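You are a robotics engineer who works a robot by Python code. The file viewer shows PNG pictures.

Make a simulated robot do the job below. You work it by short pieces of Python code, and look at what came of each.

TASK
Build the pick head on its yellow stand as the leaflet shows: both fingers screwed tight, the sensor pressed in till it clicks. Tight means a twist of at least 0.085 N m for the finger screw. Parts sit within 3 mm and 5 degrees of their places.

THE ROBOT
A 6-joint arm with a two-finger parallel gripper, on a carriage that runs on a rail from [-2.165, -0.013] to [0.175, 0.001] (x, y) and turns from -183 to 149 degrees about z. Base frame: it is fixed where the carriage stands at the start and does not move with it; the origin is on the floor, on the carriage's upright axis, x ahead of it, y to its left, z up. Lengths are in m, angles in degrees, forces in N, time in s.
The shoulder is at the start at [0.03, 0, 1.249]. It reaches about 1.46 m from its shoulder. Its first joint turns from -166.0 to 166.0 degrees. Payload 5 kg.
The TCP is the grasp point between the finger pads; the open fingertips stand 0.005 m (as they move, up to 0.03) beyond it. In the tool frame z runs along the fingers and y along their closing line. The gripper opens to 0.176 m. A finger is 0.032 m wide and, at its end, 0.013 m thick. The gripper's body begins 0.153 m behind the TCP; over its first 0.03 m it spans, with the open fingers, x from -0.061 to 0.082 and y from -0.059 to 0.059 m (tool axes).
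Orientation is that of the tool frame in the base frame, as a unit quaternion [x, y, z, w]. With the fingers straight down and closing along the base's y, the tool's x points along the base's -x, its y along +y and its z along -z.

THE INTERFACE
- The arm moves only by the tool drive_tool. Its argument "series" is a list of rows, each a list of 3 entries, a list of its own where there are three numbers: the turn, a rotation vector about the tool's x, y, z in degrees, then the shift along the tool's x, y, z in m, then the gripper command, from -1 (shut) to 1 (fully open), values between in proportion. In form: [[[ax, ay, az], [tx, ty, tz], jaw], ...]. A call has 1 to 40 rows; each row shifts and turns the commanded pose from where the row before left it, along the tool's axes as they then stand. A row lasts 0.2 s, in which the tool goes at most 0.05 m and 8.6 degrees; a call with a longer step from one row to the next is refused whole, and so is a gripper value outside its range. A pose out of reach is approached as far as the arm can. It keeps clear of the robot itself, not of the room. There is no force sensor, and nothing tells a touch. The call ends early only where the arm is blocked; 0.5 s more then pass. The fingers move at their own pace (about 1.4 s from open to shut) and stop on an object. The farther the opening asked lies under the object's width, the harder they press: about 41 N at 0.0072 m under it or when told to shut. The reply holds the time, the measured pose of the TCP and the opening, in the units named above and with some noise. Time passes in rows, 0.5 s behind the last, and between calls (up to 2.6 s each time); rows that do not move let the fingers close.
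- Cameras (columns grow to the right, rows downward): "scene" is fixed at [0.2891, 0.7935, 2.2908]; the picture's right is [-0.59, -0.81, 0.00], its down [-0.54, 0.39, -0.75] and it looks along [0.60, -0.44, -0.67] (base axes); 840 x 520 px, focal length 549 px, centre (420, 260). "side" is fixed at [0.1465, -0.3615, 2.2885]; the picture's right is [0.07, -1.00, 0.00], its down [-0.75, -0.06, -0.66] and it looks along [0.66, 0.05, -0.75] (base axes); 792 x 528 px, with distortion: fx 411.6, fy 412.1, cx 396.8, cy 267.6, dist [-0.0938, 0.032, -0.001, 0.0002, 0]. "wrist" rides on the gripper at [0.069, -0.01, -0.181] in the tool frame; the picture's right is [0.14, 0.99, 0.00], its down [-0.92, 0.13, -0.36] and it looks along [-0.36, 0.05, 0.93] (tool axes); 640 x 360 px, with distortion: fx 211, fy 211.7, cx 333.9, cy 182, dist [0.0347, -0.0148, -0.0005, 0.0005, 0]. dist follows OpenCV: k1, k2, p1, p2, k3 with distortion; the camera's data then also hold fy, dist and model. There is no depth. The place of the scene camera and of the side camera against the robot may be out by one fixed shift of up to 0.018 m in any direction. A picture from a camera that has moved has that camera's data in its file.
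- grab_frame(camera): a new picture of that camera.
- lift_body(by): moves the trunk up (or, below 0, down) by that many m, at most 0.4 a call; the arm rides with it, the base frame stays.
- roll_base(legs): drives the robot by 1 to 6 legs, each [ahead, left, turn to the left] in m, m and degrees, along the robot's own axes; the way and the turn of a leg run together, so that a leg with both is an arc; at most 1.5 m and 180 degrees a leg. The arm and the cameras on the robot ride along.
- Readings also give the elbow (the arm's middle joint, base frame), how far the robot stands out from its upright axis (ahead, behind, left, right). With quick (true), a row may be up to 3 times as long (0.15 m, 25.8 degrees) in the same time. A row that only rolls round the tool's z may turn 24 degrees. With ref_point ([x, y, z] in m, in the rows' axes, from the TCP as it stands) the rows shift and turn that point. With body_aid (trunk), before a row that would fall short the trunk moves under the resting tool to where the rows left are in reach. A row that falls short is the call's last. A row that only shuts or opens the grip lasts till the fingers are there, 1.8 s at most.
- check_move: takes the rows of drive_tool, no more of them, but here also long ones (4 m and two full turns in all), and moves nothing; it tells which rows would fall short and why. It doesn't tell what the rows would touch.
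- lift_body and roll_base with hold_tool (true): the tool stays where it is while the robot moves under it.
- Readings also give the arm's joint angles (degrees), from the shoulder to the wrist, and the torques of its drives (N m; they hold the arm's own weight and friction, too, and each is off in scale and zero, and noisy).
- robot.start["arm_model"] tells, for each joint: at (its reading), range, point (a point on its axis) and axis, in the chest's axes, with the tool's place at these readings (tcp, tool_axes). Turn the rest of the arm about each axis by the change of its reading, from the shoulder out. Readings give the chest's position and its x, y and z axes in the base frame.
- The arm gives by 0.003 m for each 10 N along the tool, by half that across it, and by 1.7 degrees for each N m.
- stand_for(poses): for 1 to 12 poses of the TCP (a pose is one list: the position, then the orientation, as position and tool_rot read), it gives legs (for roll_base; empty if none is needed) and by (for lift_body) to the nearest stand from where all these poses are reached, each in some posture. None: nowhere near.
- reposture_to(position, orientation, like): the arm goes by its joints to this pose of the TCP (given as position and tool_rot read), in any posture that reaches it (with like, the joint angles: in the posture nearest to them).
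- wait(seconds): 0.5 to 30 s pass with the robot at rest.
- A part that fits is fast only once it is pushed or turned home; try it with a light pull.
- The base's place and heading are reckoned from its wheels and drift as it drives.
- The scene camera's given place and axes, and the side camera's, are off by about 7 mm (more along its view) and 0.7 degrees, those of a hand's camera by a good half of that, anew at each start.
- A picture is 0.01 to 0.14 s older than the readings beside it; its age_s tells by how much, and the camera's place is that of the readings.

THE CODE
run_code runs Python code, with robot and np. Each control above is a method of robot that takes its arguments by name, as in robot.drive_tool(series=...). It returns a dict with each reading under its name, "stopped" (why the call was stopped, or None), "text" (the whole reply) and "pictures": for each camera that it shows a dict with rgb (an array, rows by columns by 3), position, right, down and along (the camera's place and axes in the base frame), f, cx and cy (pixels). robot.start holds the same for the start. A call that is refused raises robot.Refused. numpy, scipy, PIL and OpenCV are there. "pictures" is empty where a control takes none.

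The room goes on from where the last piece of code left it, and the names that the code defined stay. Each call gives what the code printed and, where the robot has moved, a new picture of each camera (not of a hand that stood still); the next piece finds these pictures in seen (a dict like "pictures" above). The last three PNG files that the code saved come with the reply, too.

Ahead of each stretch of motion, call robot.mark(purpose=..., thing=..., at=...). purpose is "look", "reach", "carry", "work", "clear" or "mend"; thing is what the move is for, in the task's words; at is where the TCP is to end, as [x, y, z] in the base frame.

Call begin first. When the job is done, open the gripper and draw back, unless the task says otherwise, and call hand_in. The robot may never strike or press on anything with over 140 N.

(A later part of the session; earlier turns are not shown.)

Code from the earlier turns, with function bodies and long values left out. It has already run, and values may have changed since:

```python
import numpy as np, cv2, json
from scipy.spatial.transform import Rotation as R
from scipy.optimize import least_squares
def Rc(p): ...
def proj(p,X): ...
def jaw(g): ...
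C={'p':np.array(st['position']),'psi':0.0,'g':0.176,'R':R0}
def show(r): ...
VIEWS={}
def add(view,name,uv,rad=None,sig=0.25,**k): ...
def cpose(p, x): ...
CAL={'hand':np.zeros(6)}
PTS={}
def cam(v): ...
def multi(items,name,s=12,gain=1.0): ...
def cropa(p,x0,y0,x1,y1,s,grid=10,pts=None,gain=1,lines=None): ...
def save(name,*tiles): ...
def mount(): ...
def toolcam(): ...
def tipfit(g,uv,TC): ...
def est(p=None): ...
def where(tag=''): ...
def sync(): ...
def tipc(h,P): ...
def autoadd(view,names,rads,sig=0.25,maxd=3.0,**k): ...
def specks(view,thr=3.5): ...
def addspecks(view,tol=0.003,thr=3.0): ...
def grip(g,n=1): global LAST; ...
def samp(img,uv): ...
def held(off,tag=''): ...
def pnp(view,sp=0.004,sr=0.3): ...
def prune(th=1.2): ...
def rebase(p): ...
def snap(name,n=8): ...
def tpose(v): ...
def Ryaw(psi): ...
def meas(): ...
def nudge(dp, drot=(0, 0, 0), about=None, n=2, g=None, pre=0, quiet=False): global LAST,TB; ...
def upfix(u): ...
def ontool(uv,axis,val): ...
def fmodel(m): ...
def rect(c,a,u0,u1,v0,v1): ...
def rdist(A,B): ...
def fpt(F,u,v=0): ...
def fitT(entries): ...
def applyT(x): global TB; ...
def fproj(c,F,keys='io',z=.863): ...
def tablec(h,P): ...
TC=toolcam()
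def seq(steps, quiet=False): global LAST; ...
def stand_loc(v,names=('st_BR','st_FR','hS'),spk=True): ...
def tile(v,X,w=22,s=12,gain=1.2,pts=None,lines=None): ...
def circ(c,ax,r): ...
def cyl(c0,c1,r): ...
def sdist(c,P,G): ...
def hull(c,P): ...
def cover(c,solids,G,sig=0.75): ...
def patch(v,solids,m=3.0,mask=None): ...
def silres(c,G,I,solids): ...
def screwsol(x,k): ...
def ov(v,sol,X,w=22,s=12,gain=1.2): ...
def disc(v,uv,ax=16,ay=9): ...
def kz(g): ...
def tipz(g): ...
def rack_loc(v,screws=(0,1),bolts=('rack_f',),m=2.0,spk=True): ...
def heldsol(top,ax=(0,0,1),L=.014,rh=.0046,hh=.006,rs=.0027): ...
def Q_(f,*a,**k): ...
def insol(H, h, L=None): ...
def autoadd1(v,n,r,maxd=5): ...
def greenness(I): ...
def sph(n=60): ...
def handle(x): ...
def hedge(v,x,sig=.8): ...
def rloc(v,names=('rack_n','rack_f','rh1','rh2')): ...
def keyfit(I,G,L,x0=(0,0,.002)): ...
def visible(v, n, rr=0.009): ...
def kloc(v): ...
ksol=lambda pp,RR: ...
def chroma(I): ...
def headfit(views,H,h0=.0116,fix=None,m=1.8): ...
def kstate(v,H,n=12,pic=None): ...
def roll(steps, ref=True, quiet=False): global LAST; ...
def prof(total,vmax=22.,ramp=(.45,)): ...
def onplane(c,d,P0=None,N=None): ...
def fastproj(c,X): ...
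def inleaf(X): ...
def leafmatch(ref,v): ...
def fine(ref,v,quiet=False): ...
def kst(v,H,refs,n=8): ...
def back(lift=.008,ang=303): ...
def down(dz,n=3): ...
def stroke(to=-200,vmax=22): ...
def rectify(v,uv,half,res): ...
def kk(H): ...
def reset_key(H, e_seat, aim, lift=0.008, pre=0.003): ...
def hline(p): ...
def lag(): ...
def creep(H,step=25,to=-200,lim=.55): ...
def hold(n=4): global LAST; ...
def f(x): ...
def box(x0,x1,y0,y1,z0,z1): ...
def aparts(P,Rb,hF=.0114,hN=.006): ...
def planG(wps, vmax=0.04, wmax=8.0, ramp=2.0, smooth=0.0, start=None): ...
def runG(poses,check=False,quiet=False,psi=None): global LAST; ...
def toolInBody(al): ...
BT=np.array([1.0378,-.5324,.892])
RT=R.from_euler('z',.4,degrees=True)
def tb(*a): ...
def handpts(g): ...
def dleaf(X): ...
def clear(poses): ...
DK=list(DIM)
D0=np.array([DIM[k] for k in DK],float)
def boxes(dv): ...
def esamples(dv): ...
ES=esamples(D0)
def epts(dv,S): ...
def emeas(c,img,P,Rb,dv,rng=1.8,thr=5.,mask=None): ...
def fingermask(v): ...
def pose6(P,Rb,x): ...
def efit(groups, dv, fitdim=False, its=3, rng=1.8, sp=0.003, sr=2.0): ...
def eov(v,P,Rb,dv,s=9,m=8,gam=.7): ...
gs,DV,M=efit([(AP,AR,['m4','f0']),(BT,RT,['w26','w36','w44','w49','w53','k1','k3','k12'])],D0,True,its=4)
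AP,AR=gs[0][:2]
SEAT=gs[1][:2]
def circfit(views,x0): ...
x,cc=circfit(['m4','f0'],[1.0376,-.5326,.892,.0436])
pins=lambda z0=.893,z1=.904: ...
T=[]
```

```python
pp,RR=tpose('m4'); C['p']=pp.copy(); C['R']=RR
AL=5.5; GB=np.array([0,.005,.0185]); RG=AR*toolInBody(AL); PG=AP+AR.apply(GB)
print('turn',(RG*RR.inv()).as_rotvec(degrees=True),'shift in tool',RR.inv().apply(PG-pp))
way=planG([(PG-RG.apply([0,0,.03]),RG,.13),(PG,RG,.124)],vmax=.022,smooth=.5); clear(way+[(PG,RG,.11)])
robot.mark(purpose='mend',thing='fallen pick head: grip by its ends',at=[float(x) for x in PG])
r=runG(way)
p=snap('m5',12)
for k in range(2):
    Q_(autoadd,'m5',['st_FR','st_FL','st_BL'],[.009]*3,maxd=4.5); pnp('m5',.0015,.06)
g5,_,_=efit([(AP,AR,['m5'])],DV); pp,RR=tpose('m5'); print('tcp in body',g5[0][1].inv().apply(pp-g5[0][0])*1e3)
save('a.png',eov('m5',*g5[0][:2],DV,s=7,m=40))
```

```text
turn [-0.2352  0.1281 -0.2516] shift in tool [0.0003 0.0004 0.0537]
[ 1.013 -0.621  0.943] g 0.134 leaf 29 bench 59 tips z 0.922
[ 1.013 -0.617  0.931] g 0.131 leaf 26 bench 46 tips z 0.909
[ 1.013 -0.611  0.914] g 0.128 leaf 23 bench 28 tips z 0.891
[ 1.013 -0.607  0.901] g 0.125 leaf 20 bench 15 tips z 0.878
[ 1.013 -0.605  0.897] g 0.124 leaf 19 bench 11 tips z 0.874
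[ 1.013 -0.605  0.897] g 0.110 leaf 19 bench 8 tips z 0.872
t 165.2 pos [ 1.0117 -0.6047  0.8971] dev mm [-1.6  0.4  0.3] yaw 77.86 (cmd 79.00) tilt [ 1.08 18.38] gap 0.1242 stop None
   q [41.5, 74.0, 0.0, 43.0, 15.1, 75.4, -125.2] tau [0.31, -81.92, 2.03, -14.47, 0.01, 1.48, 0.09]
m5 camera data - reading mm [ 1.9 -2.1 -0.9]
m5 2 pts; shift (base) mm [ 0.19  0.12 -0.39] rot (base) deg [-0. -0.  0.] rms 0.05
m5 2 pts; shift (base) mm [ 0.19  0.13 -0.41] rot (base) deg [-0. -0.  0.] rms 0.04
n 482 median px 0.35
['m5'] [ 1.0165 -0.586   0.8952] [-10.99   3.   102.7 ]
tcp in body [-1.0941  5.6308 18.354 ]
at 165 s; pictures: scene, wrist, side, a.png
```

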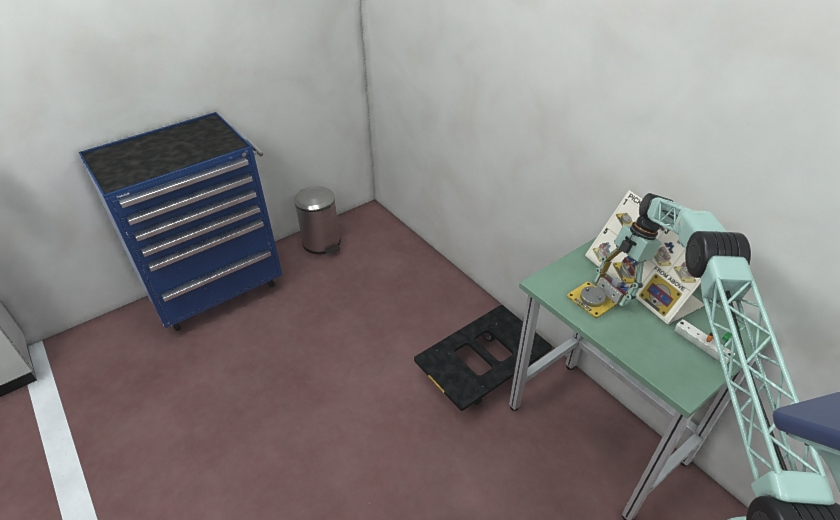

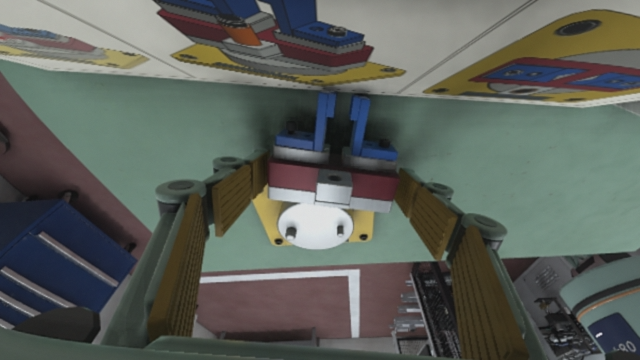

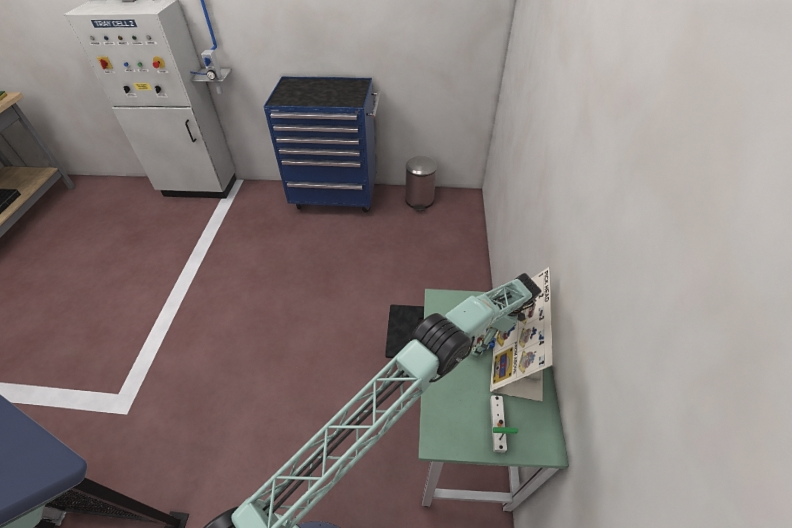

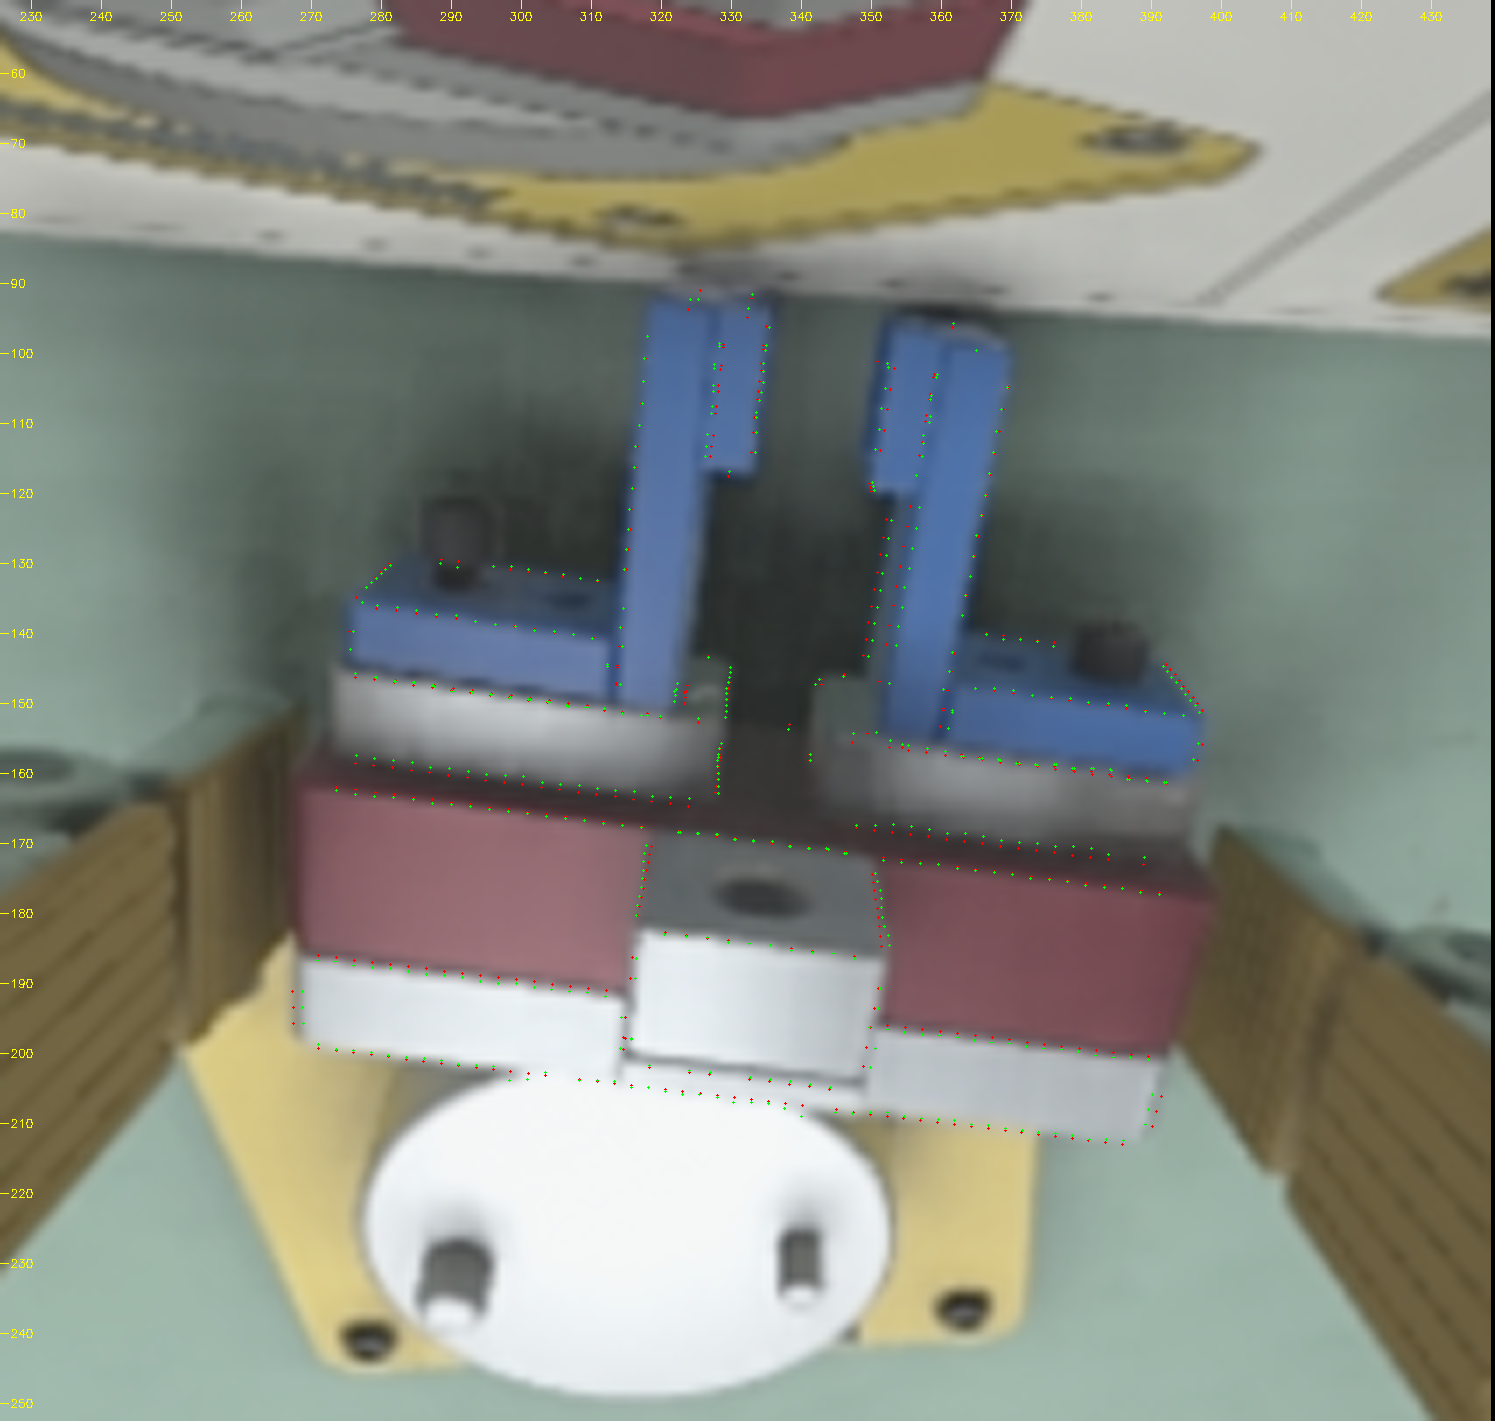

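```python
grip(.094)
p=snap('m6',12)
for k in range(2):
    Q_(autoadd,'m6',['st_FR','st_FL'],[.009]*2,maxd=4.5); pnp('m6',.0015,.06)
g6,_,_=efit([(g5[0][0],g5[0][1],['m6'])],DV,its=4); pp,RR=tpose('m6')
HP=RR.inv().apply(g6[0][0]-pp); HR=RR.inv()*g6[0][1]
print('tcp in body',HR.inv().apply(-HP)*1e3,'rot vs nominal',(HR*toolInBody(AL)).as_rotvec(degrees=True),'true-cmd',(pp-C['p'])*1e3,(RR*C['R'].inv()).as_rotvec(degrees=True))
save('a.png',eov('m6',*g6[0][:2],DV,s=7,m=25))
def toolfor(P,Rb): Rq=Rb*HR.inv(); return P-Rq.apply(HP),Rq
def headclear(poses):
    E=epts(DV,ES)
    for p_,Rq,g in poses:
        X=p_+Rq.apply(HP+HR.apply(E)); Hn=p_+Rq.apply(handpts(.11))
        def dst(X):
            rr=np.hypot(X[:,0]-1.0378,X[:,1]+.5323); d1=np.hypot(np.maximum(rr-.0436,0),np.maximum(X[:,2]-.893,0))
            d2=np.min([np.hypot(np.maximum(np.hypot(X[:,0]-x,X[:,1]+.5325)-.005,0),np.maximum(X[:,2]-.904,0)) for x in(1.0098,1.0658)],0)
            d3=np.linalg.norm(np.maximum(np.abs(X-[1.0376,-.5324,.86])-[.07,.06,.016],0),axis=1); return np.min([d1,d2,d3],0).min()*1e3
        db=np.where(Hn[:,1]<-.396,Hn[:,2]-.8632,np.hypot(Hn[:,1]+.396,np.maximum(Hn[:,2]-.8632,0))).min()*1e3
        print(np.round(p_,3),'pitch %.0f | head: leaf %.0f stand %.0f | hand: leaf %.0f stand %.0f bench %.0f'%((Rq*HR).as_euler('ZYX',degrees=True)[2],dleaf(X).min()*1e3,dst(X),dleaf(Hn).min()*1e3,dst(Hn),db))
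C['p']=pp.copy(); C['R']=RR
P0,R0b=g6[0][:2]; cen=P0+R0b.apply([0,0,.018]); HOV=SEAT[0]+[0,0,.023]; SR=R.from_euler('z',.4,degrees=True)
def bp(c_,yaw,roll_,pitch): Rb=R.from_euler('ZYX',[yaw,roll_,pitch],degrees=True); return (*toolfor(np.array(c_)-Rb.apply([0,0,.018]),Rb),.094)
way=planG([bp(cen+[0,.003,.014],-11,2.5,94),bp(cen+[.003,.010,.038],-9,2,68),bp([1.031,-.556,.946],-3,.5,28),(*toolfor(HOV,SR),.094)],wmax=6.5,ramp=2.5,smooth=1.)
headclear([(pp,RR,0)]+way); runG(way,check=True)
```

```text
t 165.9 pos [ 1.0121 -0.6048  0.8973] dev mm [-1.2  0.3  0.5] yaw 77.87 (cmd 79.00) tilt [ 1.06 18.22] gap 0.1102 stop None
   q [41.5, 74.0, 0.0, 43.0, 15.2, 75.3, -125.2] tau [1.08, -79.68, 2.36, -13.12, -0.33, 1.89, 0.1]
m6 camera data - reading mm [ 1.9 -2.1 -1.1]
m6 2 pts; shift (base) mm [ 0.27  0.23 -0.51] rot (base) deg [-0. -0.  0.] rms 0.04
m6 2 pts; shift (base) mm [ 0.28  0.19 -0.5 ] rot (base) deg [-0. -0. -0.] rms 0.04
n 463 median px 0.33
['m6'] [ 1.0158 -0.5864  0.8958] [-10.78   3.09 102.53]
tcp in body [ 0.052   5.0386 17.8864] rot vs nominal [-0.6753  0.4489 -0.293 ] true-cmd [-0.8735  0.5032  0.0148] [-0.114   0.1406 -0.1464]
[ 1.012 -0.605  0.897] pitch 103 | head: leaf 2 stand 0 | hand: leaf 20 stand 7 bench 8
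[ 1.012 -0.604  0.899] pitch 101 | head: leaf 3 stand 0 | hand: leaf 26 stand 8 bench 11
[ 1.012 -0.602  0.905] pitch 97 | head: leaf 8 stand 3 | hand: leaf 43 stand 13 bench 18
[ 1.013 -0.6    0.913] pitch 92 | head: leaf 15 stand 9 | hand: leaf 62 stand 19 bench 27
[ 1.014 -0.598  0.919] pitch 85 | head: leaf 23 stand 9 | hand: leaf 66 stand 23 bench 35
[ 1.014 -0.596  0.924] pitch 79 | head: leaf 32 stand 10 | hand: leaf 71 stand 26 bench 40
[ 1.015 -0.593  0.93 ] pitch 73 | head: leaf 41 stand 13 | hand: leaf 76 stand 28 bench 44
[ 1.017 -0.59   0.934] pitch 67 | head: leaf 51 stand 14 | hand: leaf 82 stand 28 bench 48
[ 1.019 -0.584  0.937] pitch 60 | head: leaf 63 stand 15 | hand: leaf 89 stand 28 bench 50
[ 1.021 -0.578  0.939] pitch 54 | head: leaf 76 stand 15 | hand: leaf 97 stand 28 bench 52
[ 1.024 -0.572  0.941] pitch 48 | head: leaf 89 stand 17 | hand: leaf 103 stand 29 bench 54
[ 1.026 -0.565  0.943] pitch 42 | head: leaf 103 stand 20 | hand: leaf 109 stand 30 bench 56
[ 1.028 -0.559  0.946] pitch 36 | head: leaf 111 stand 23 | hand: leaf 116 stand 31 bench 58
[ 1.031 -0.553  0.947] pitch 30 | head: leaf 118 stand 25 | hand: leaf 123 stand 33 bench 60
[ 1.032 -0.548  0.946] pitch 23 | head: leaf 120 stand 26 | hand: leaf 128 stand 33 bench 59
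[ 1.034 -0.542  0.943] pitch 17 | head: leaf 122 stand 25 | hand: leaf 129 stand 30 bench 58
[ 1.036 -0.537  0.94 ] pitch 11 | head: leaf 124 stand 23 | hand: leaf 130 stand 28 bench 56
[ 1.037 -0.532  0.937] pitch 5 | head: leaf 126 stand 21 | hand: leaf 132 stand 27 bench 54
[ 1.038 -0.528  0.936] pitch 1 | head: leaf 127 stand 21 | hand: leaf 133 stand 26 bench 54
[ 1.038 -0.527  0.935] pitch 0 | head: leaf 128 stand 20 | hand: leaf 133 stand 26 bench 51
19 rows: every row is in reach
at 166 s; pictures: scene, wrist, side, a.png
```

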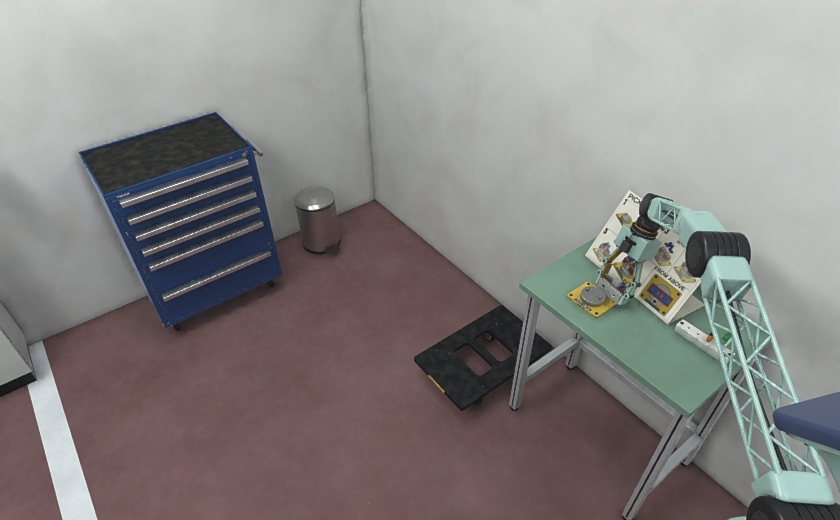

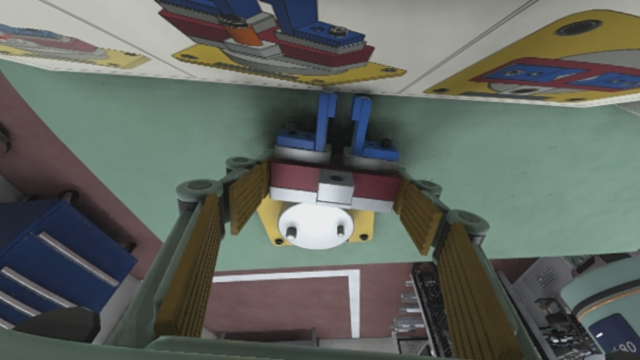

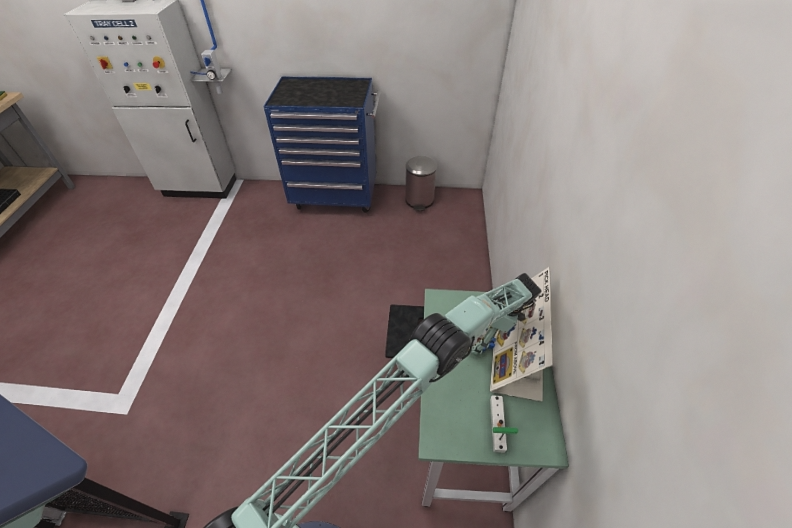

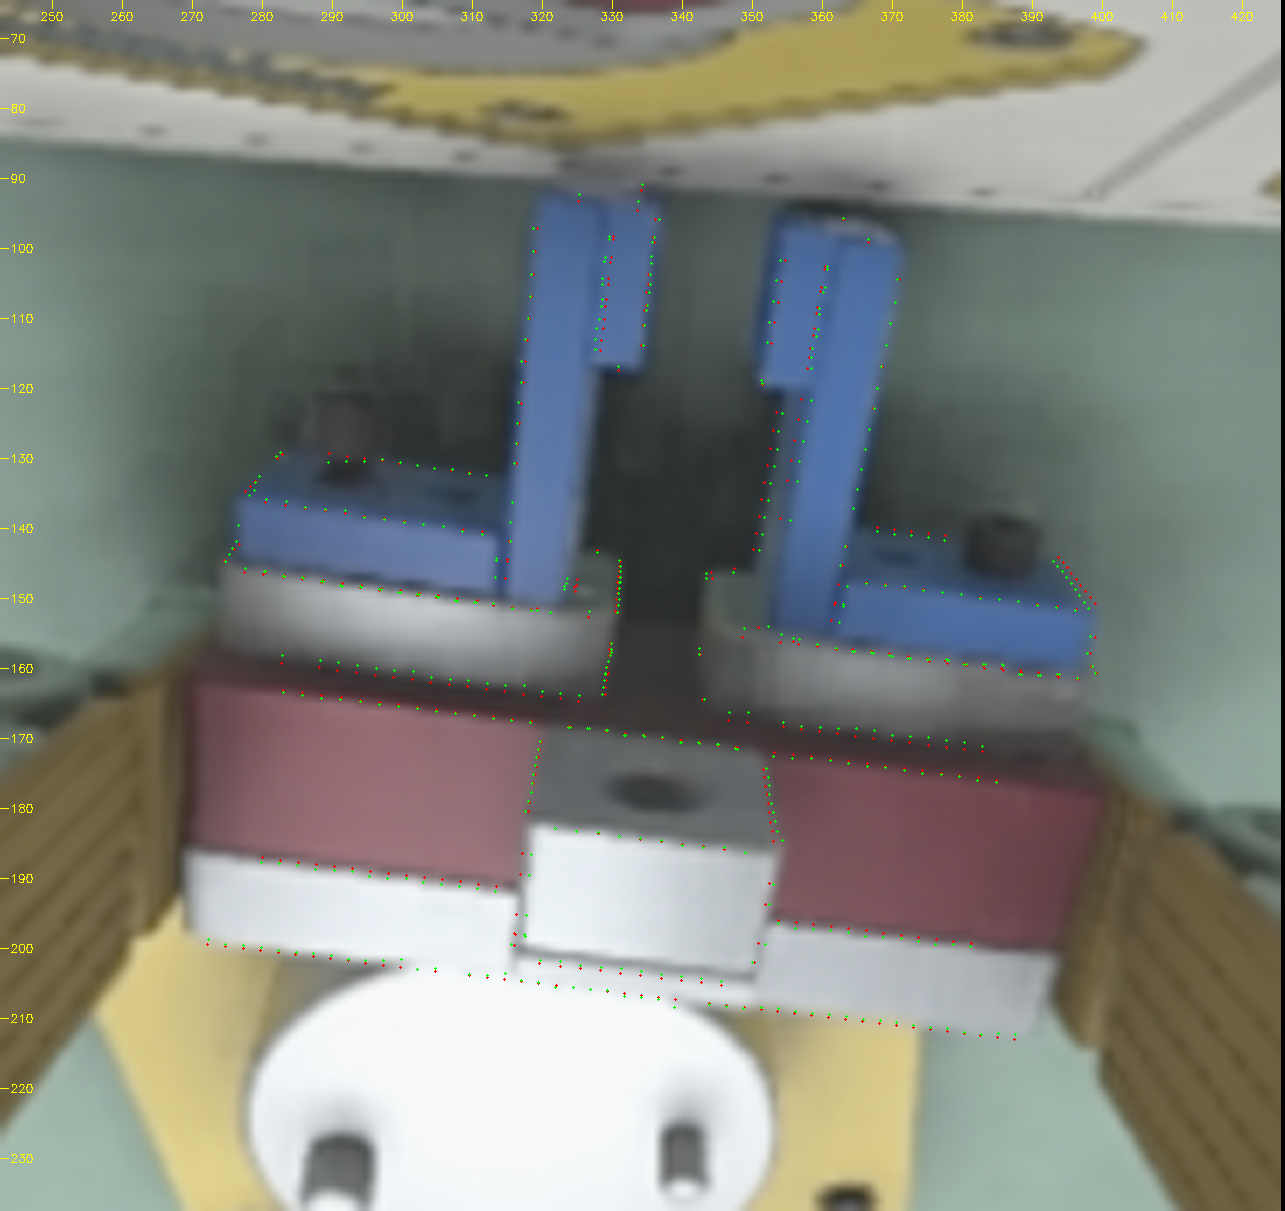

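```python
robot.mark(purpose='mend',thing='fallen pick head: turn upright and set back on the stand pins',at=[float(x) for x in toolfor(SEAT[0],SR)[0]])
r=runG(way)
p=snap('m7',12); pp,RR=tpose('m7'); c=cam('m7')
save('a.png',cropa(p,220,60,450,270,7,lines=[hull(c,s) for s in pins()]+[proj(c,cc)],pts=proj(c,np.array([PTS[n] for n in('st_BR','st_FR','st_FL','st_BL')]))))
```

```text
t 170.2 pos [ 1.0385 -0.5282  0.9341] dev mm [ 0.3 -0.8 -0.9] yaw 85.61 (cmd 79.00) tilt [  1.23 -56.98] gap 0.1102 stop None
   q [13.4, 73.8, 0.0, 84.1, -101.3, 79.0, -21.2] tau [-0.98, -78.96, 1.6, -7.82, -1.94, 4.88, -0.09]
m7 camera data - reading mm [0.1 0.1 1.3]
at 170 s; pictures: scene, wrist, side, a.png
```

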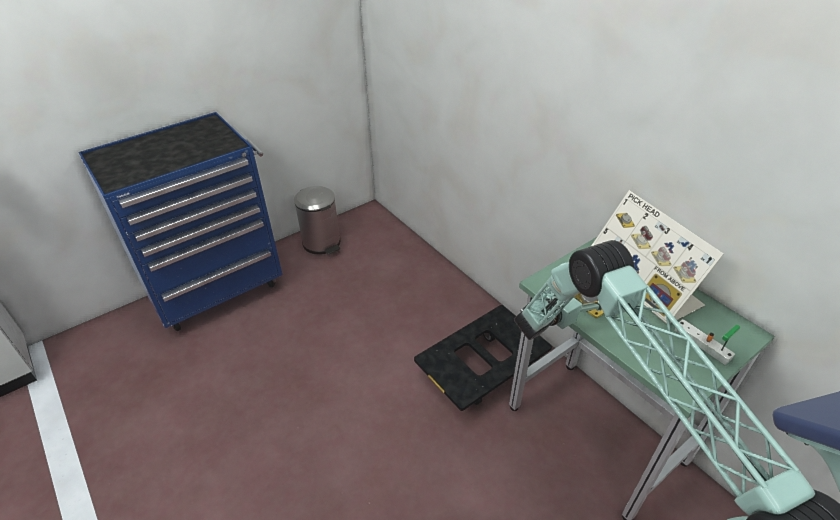

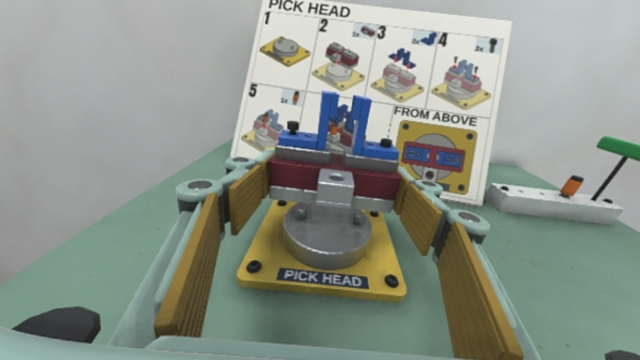

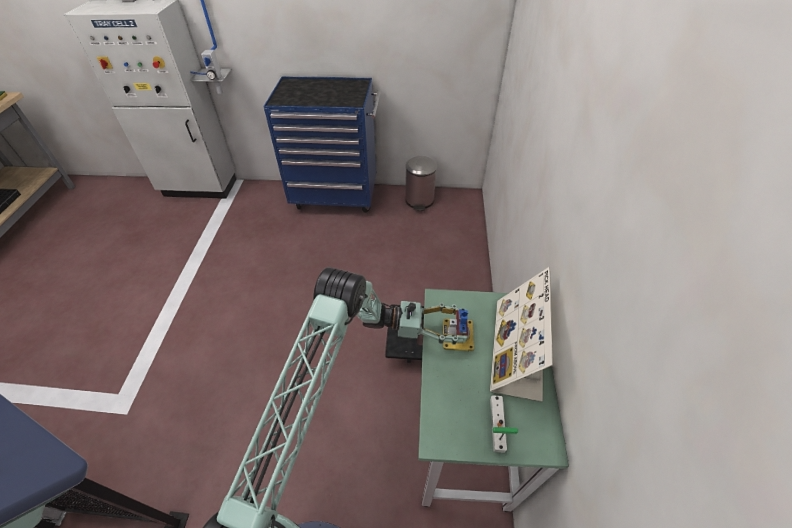

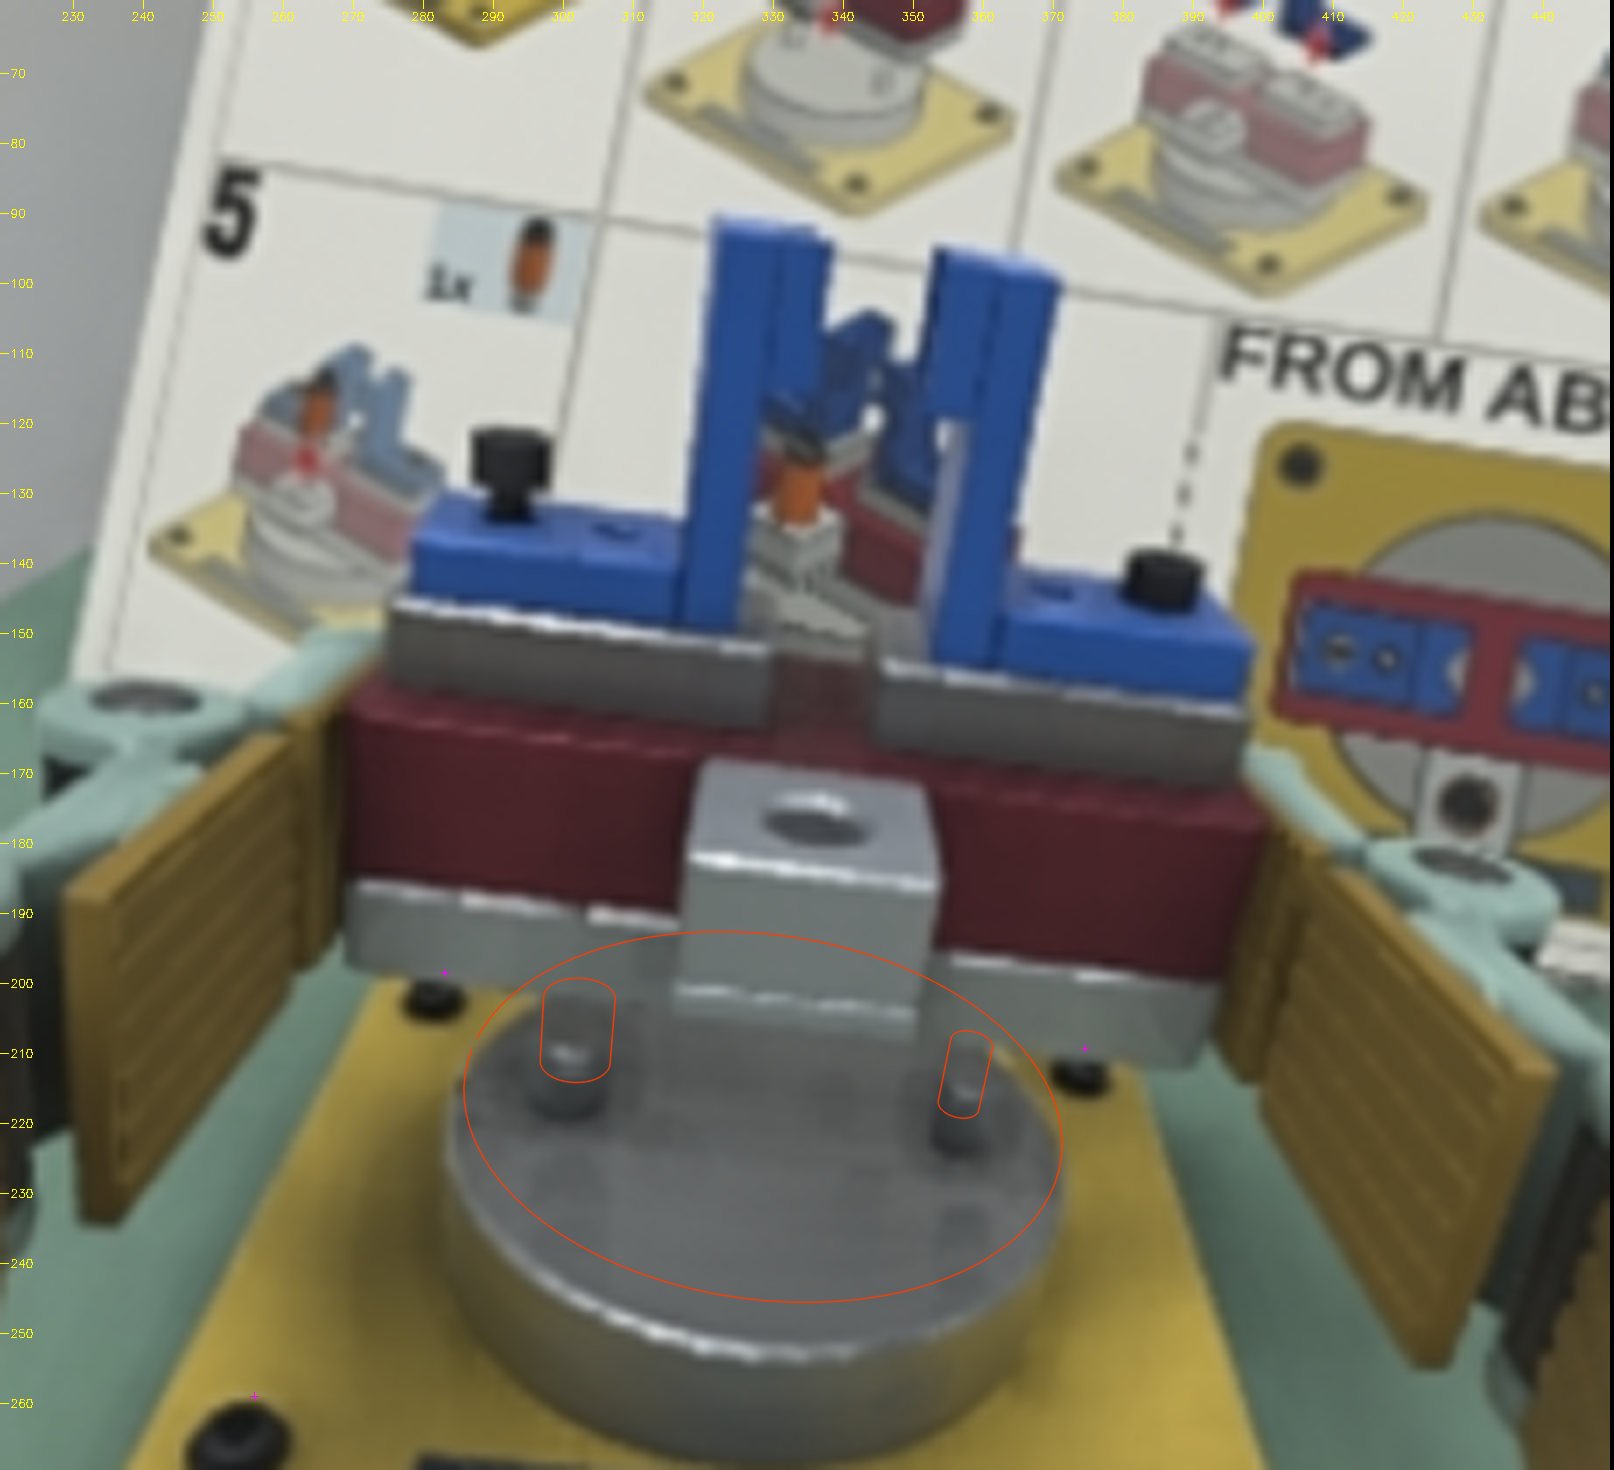

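```python
p=snap('m7',24)
g=np.clip(255*(p['f32']/255)**.7,0,255).astype(np.uint8)
save('a.png',cropa(g,230,185,415,310,9))
g2=np.clip((p['f32']-50)*3.2,0,255).astype(np.uint8)
save('b.png',cropa(g2,275,190,380,260,16))
```

```text
m7 camera data - reading mm [0.1 0.1 1.3]
at 170 s; pictures: a.png, b.png
```

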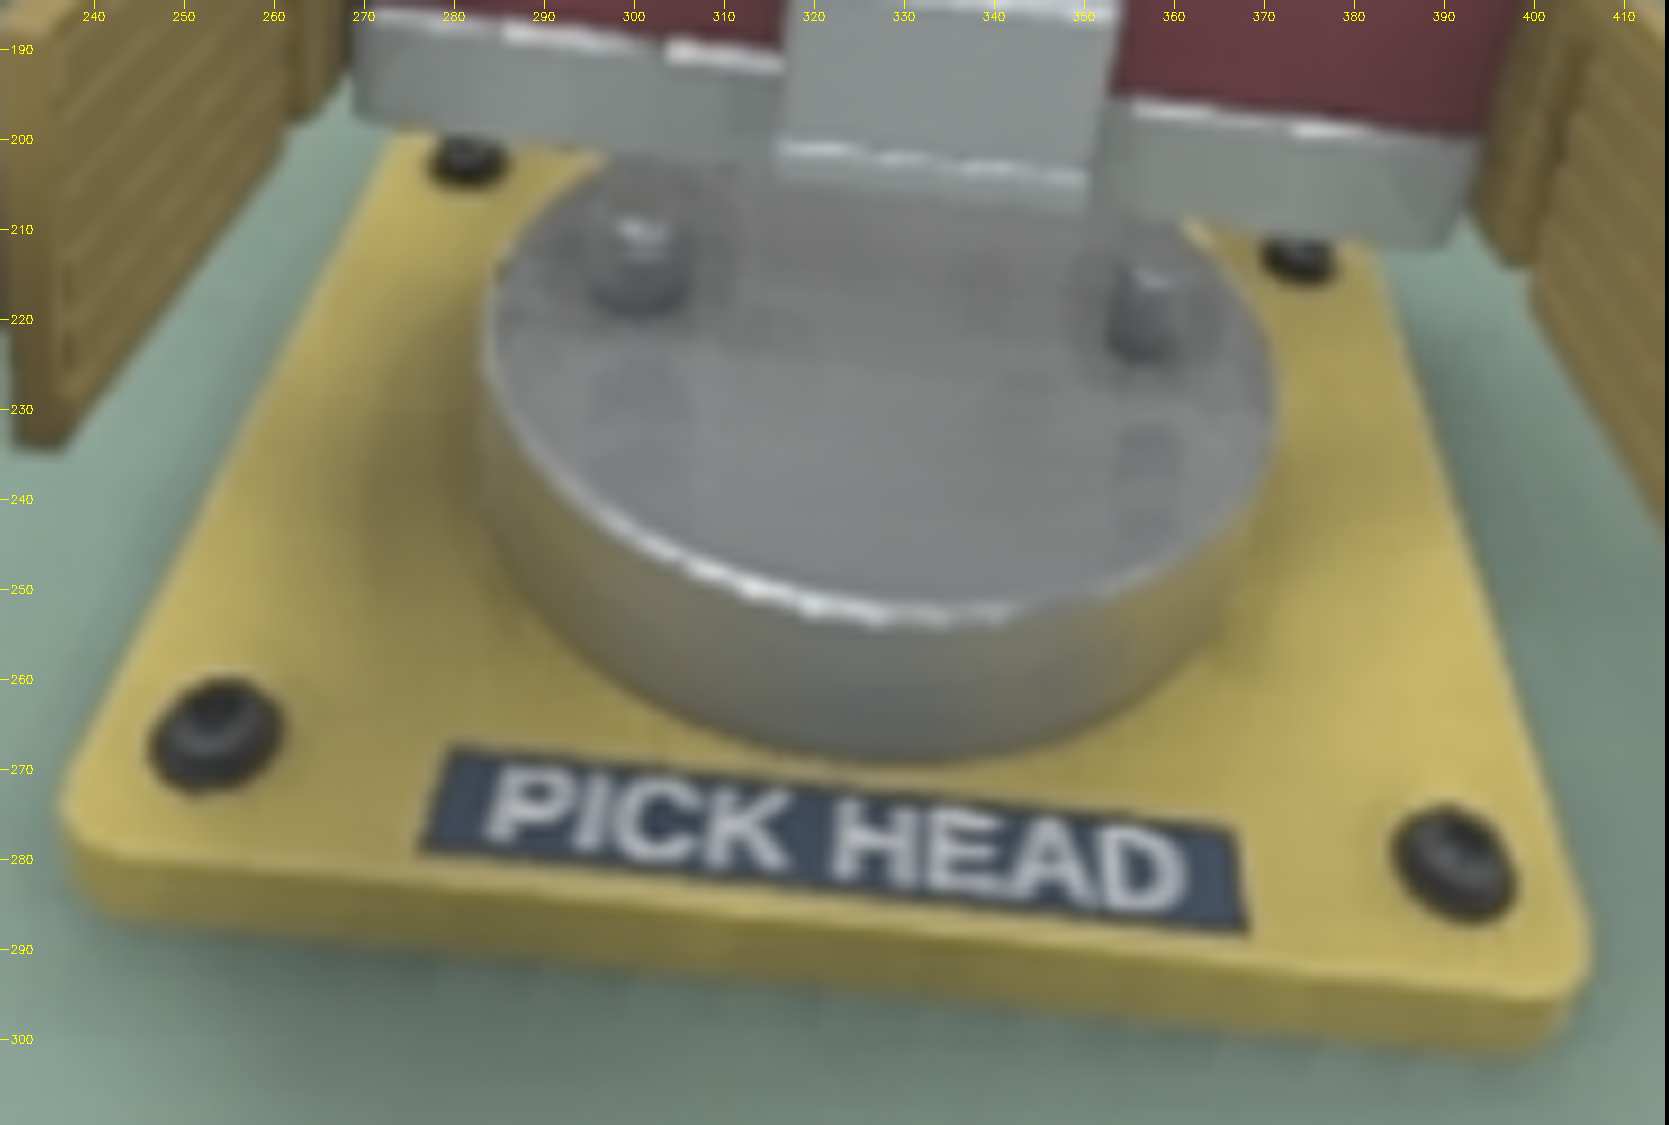

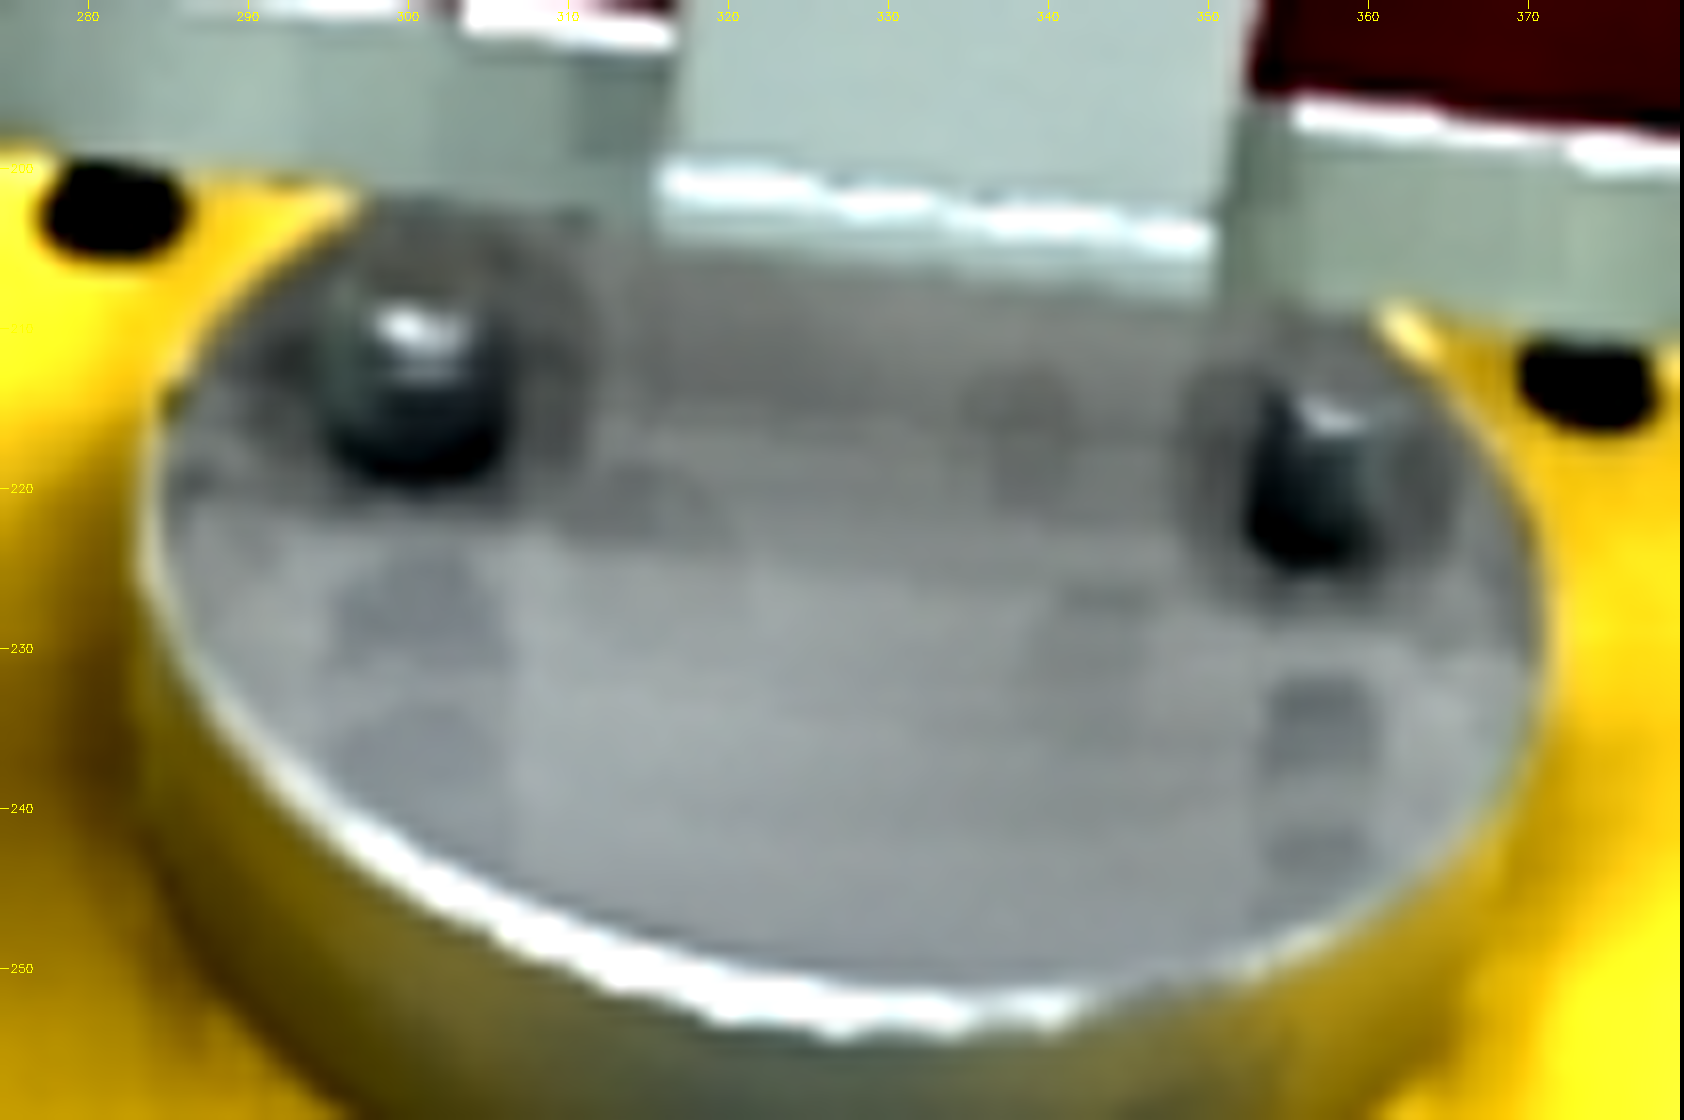

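```python
BN=('st_FL','st_FR','st_BL','st_BR')
def boltsol(n,r=.006,h=.003):
    o=PTS[n]; return [np.vstack([circ(o-[0,0,h/2],[0,0,1],r),circ(o+[0,0,0],[0,0,1],r*.93),circ(o+[0,0,h/2],[0,0,1],r*.55)])]
def sideloc(v,names=BN,x0=None,sr=.2):
    if x0 is not None: CAL[v]=x0.copy()
    sh=np.array([.006,.003])
    for it in range(3):
        hs=[box(-55,55,-21,21,0,36),box(-13,13,21,47,17,35)]; hm=lambda G:np.min([sdist(TC,HP+HR.apply(s),G) for s in hs],0)>1.6
        pts=[patch(v,boltsol(n,*sh),2.2,hm) for n in names]
        def f(x):
            c=cpose(cpose(VIEWS[v],x[:6]),CAL['hand']); res=[]
            for (_,G,I),n in zip(pts,names):
                if len(G)>20: res.append(silres(c,G,I,boltsol(n,*x[6:]))/.15)
            return np.concatenate(res+[x[:3]/.01,x[3:6]/np.radians(sr),(x[6:]-[.006,.003])/.001])
        s=least_squares(f,np.r_[CAL[v],sh],x_scale=1e-3); CAL[v]=s.x[:6]; sh=s.x[6:]
    print(v,'shift',np.round(Rc(VIEWS[v])@s.x[:3]*1e3,2),'rot',np.round(np.degrees(Rc(VIEWS[v])@s.x[3:6]),2),'bolt',np.round(sh*1e3,1),'rms',np.sqrt((s.fun**2).mean()).round(2),[len(q[1]) for q in pts])
    return tpose(v)
add('m7','st_FL',(253.5,266.3),rad=11); add('m7','st_FR',(391.2,280.6),rad=11); add('m7','st_BL',(281.6,202.3),sig=.5); add('m7','st_BR',(374,213.2),sig=.5); pnp('m7',.01,.2)
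pp,RR=sideloc('m7'); c=cam('m7')
g7,_,_=efit([(pp+RR.apply(HP),RR*HR,['m7'])],DV,its=4)
print('in hand now',RR.inv().apply(g7[0][0]-pp)*1e3,'before',HP*1e3,(RR.inv()*g7[0][1]*HR.inv()).as_rotvec(degrees=True))
print('head - seat mm',np.round((g7[0][0]-SEAT[0])*1e3,2),'true-cmd',np.round((pp-C['p'])*1e3,2),(RR*C['R'].inv()).as_rotvec(degrees=True))
save('a.png',cropa(g,230,185,415,310,9,lines=[hull(c,s) for s in pins()]+[proj(c,cc),proj(c,cc-[0,0,.02])]+[hull(c,boltsol(n)[0]) for n in BN]))
save('b.png',eov('m7',*g7[0][:2],DV,s=9))
```

```text
m7 4 pts; shift (base) mm [ 0.08 -4.79  3.92] rot (base) deg [ 0.13  0.01 -0.12] rms 0.27
m7 shift [ 1.07 -4.8   2.64] rot [ 0.16  0.22 -0.3 ] bolt [5.9 3.5] rms 0.55 [274, 252, 67, 62]
n 467 median px 0.48
['m7'] [ 1.0388 -0.5392  0.9174] [ 0.99 -0.87  1.87]
in hand now [-18.1364  -0.2705   8.4916] before [-17.2672   0.2205   6.8636] [ 0.8722 -1.696   0.7788]
head - seat mm [ 0.65 -6.75 23.29] true-cmd [ 0.14 -5.29  1.34] [ 0.178  -0.0137 -0.1892]
at 170 s; pictures: a.png, b.png
```

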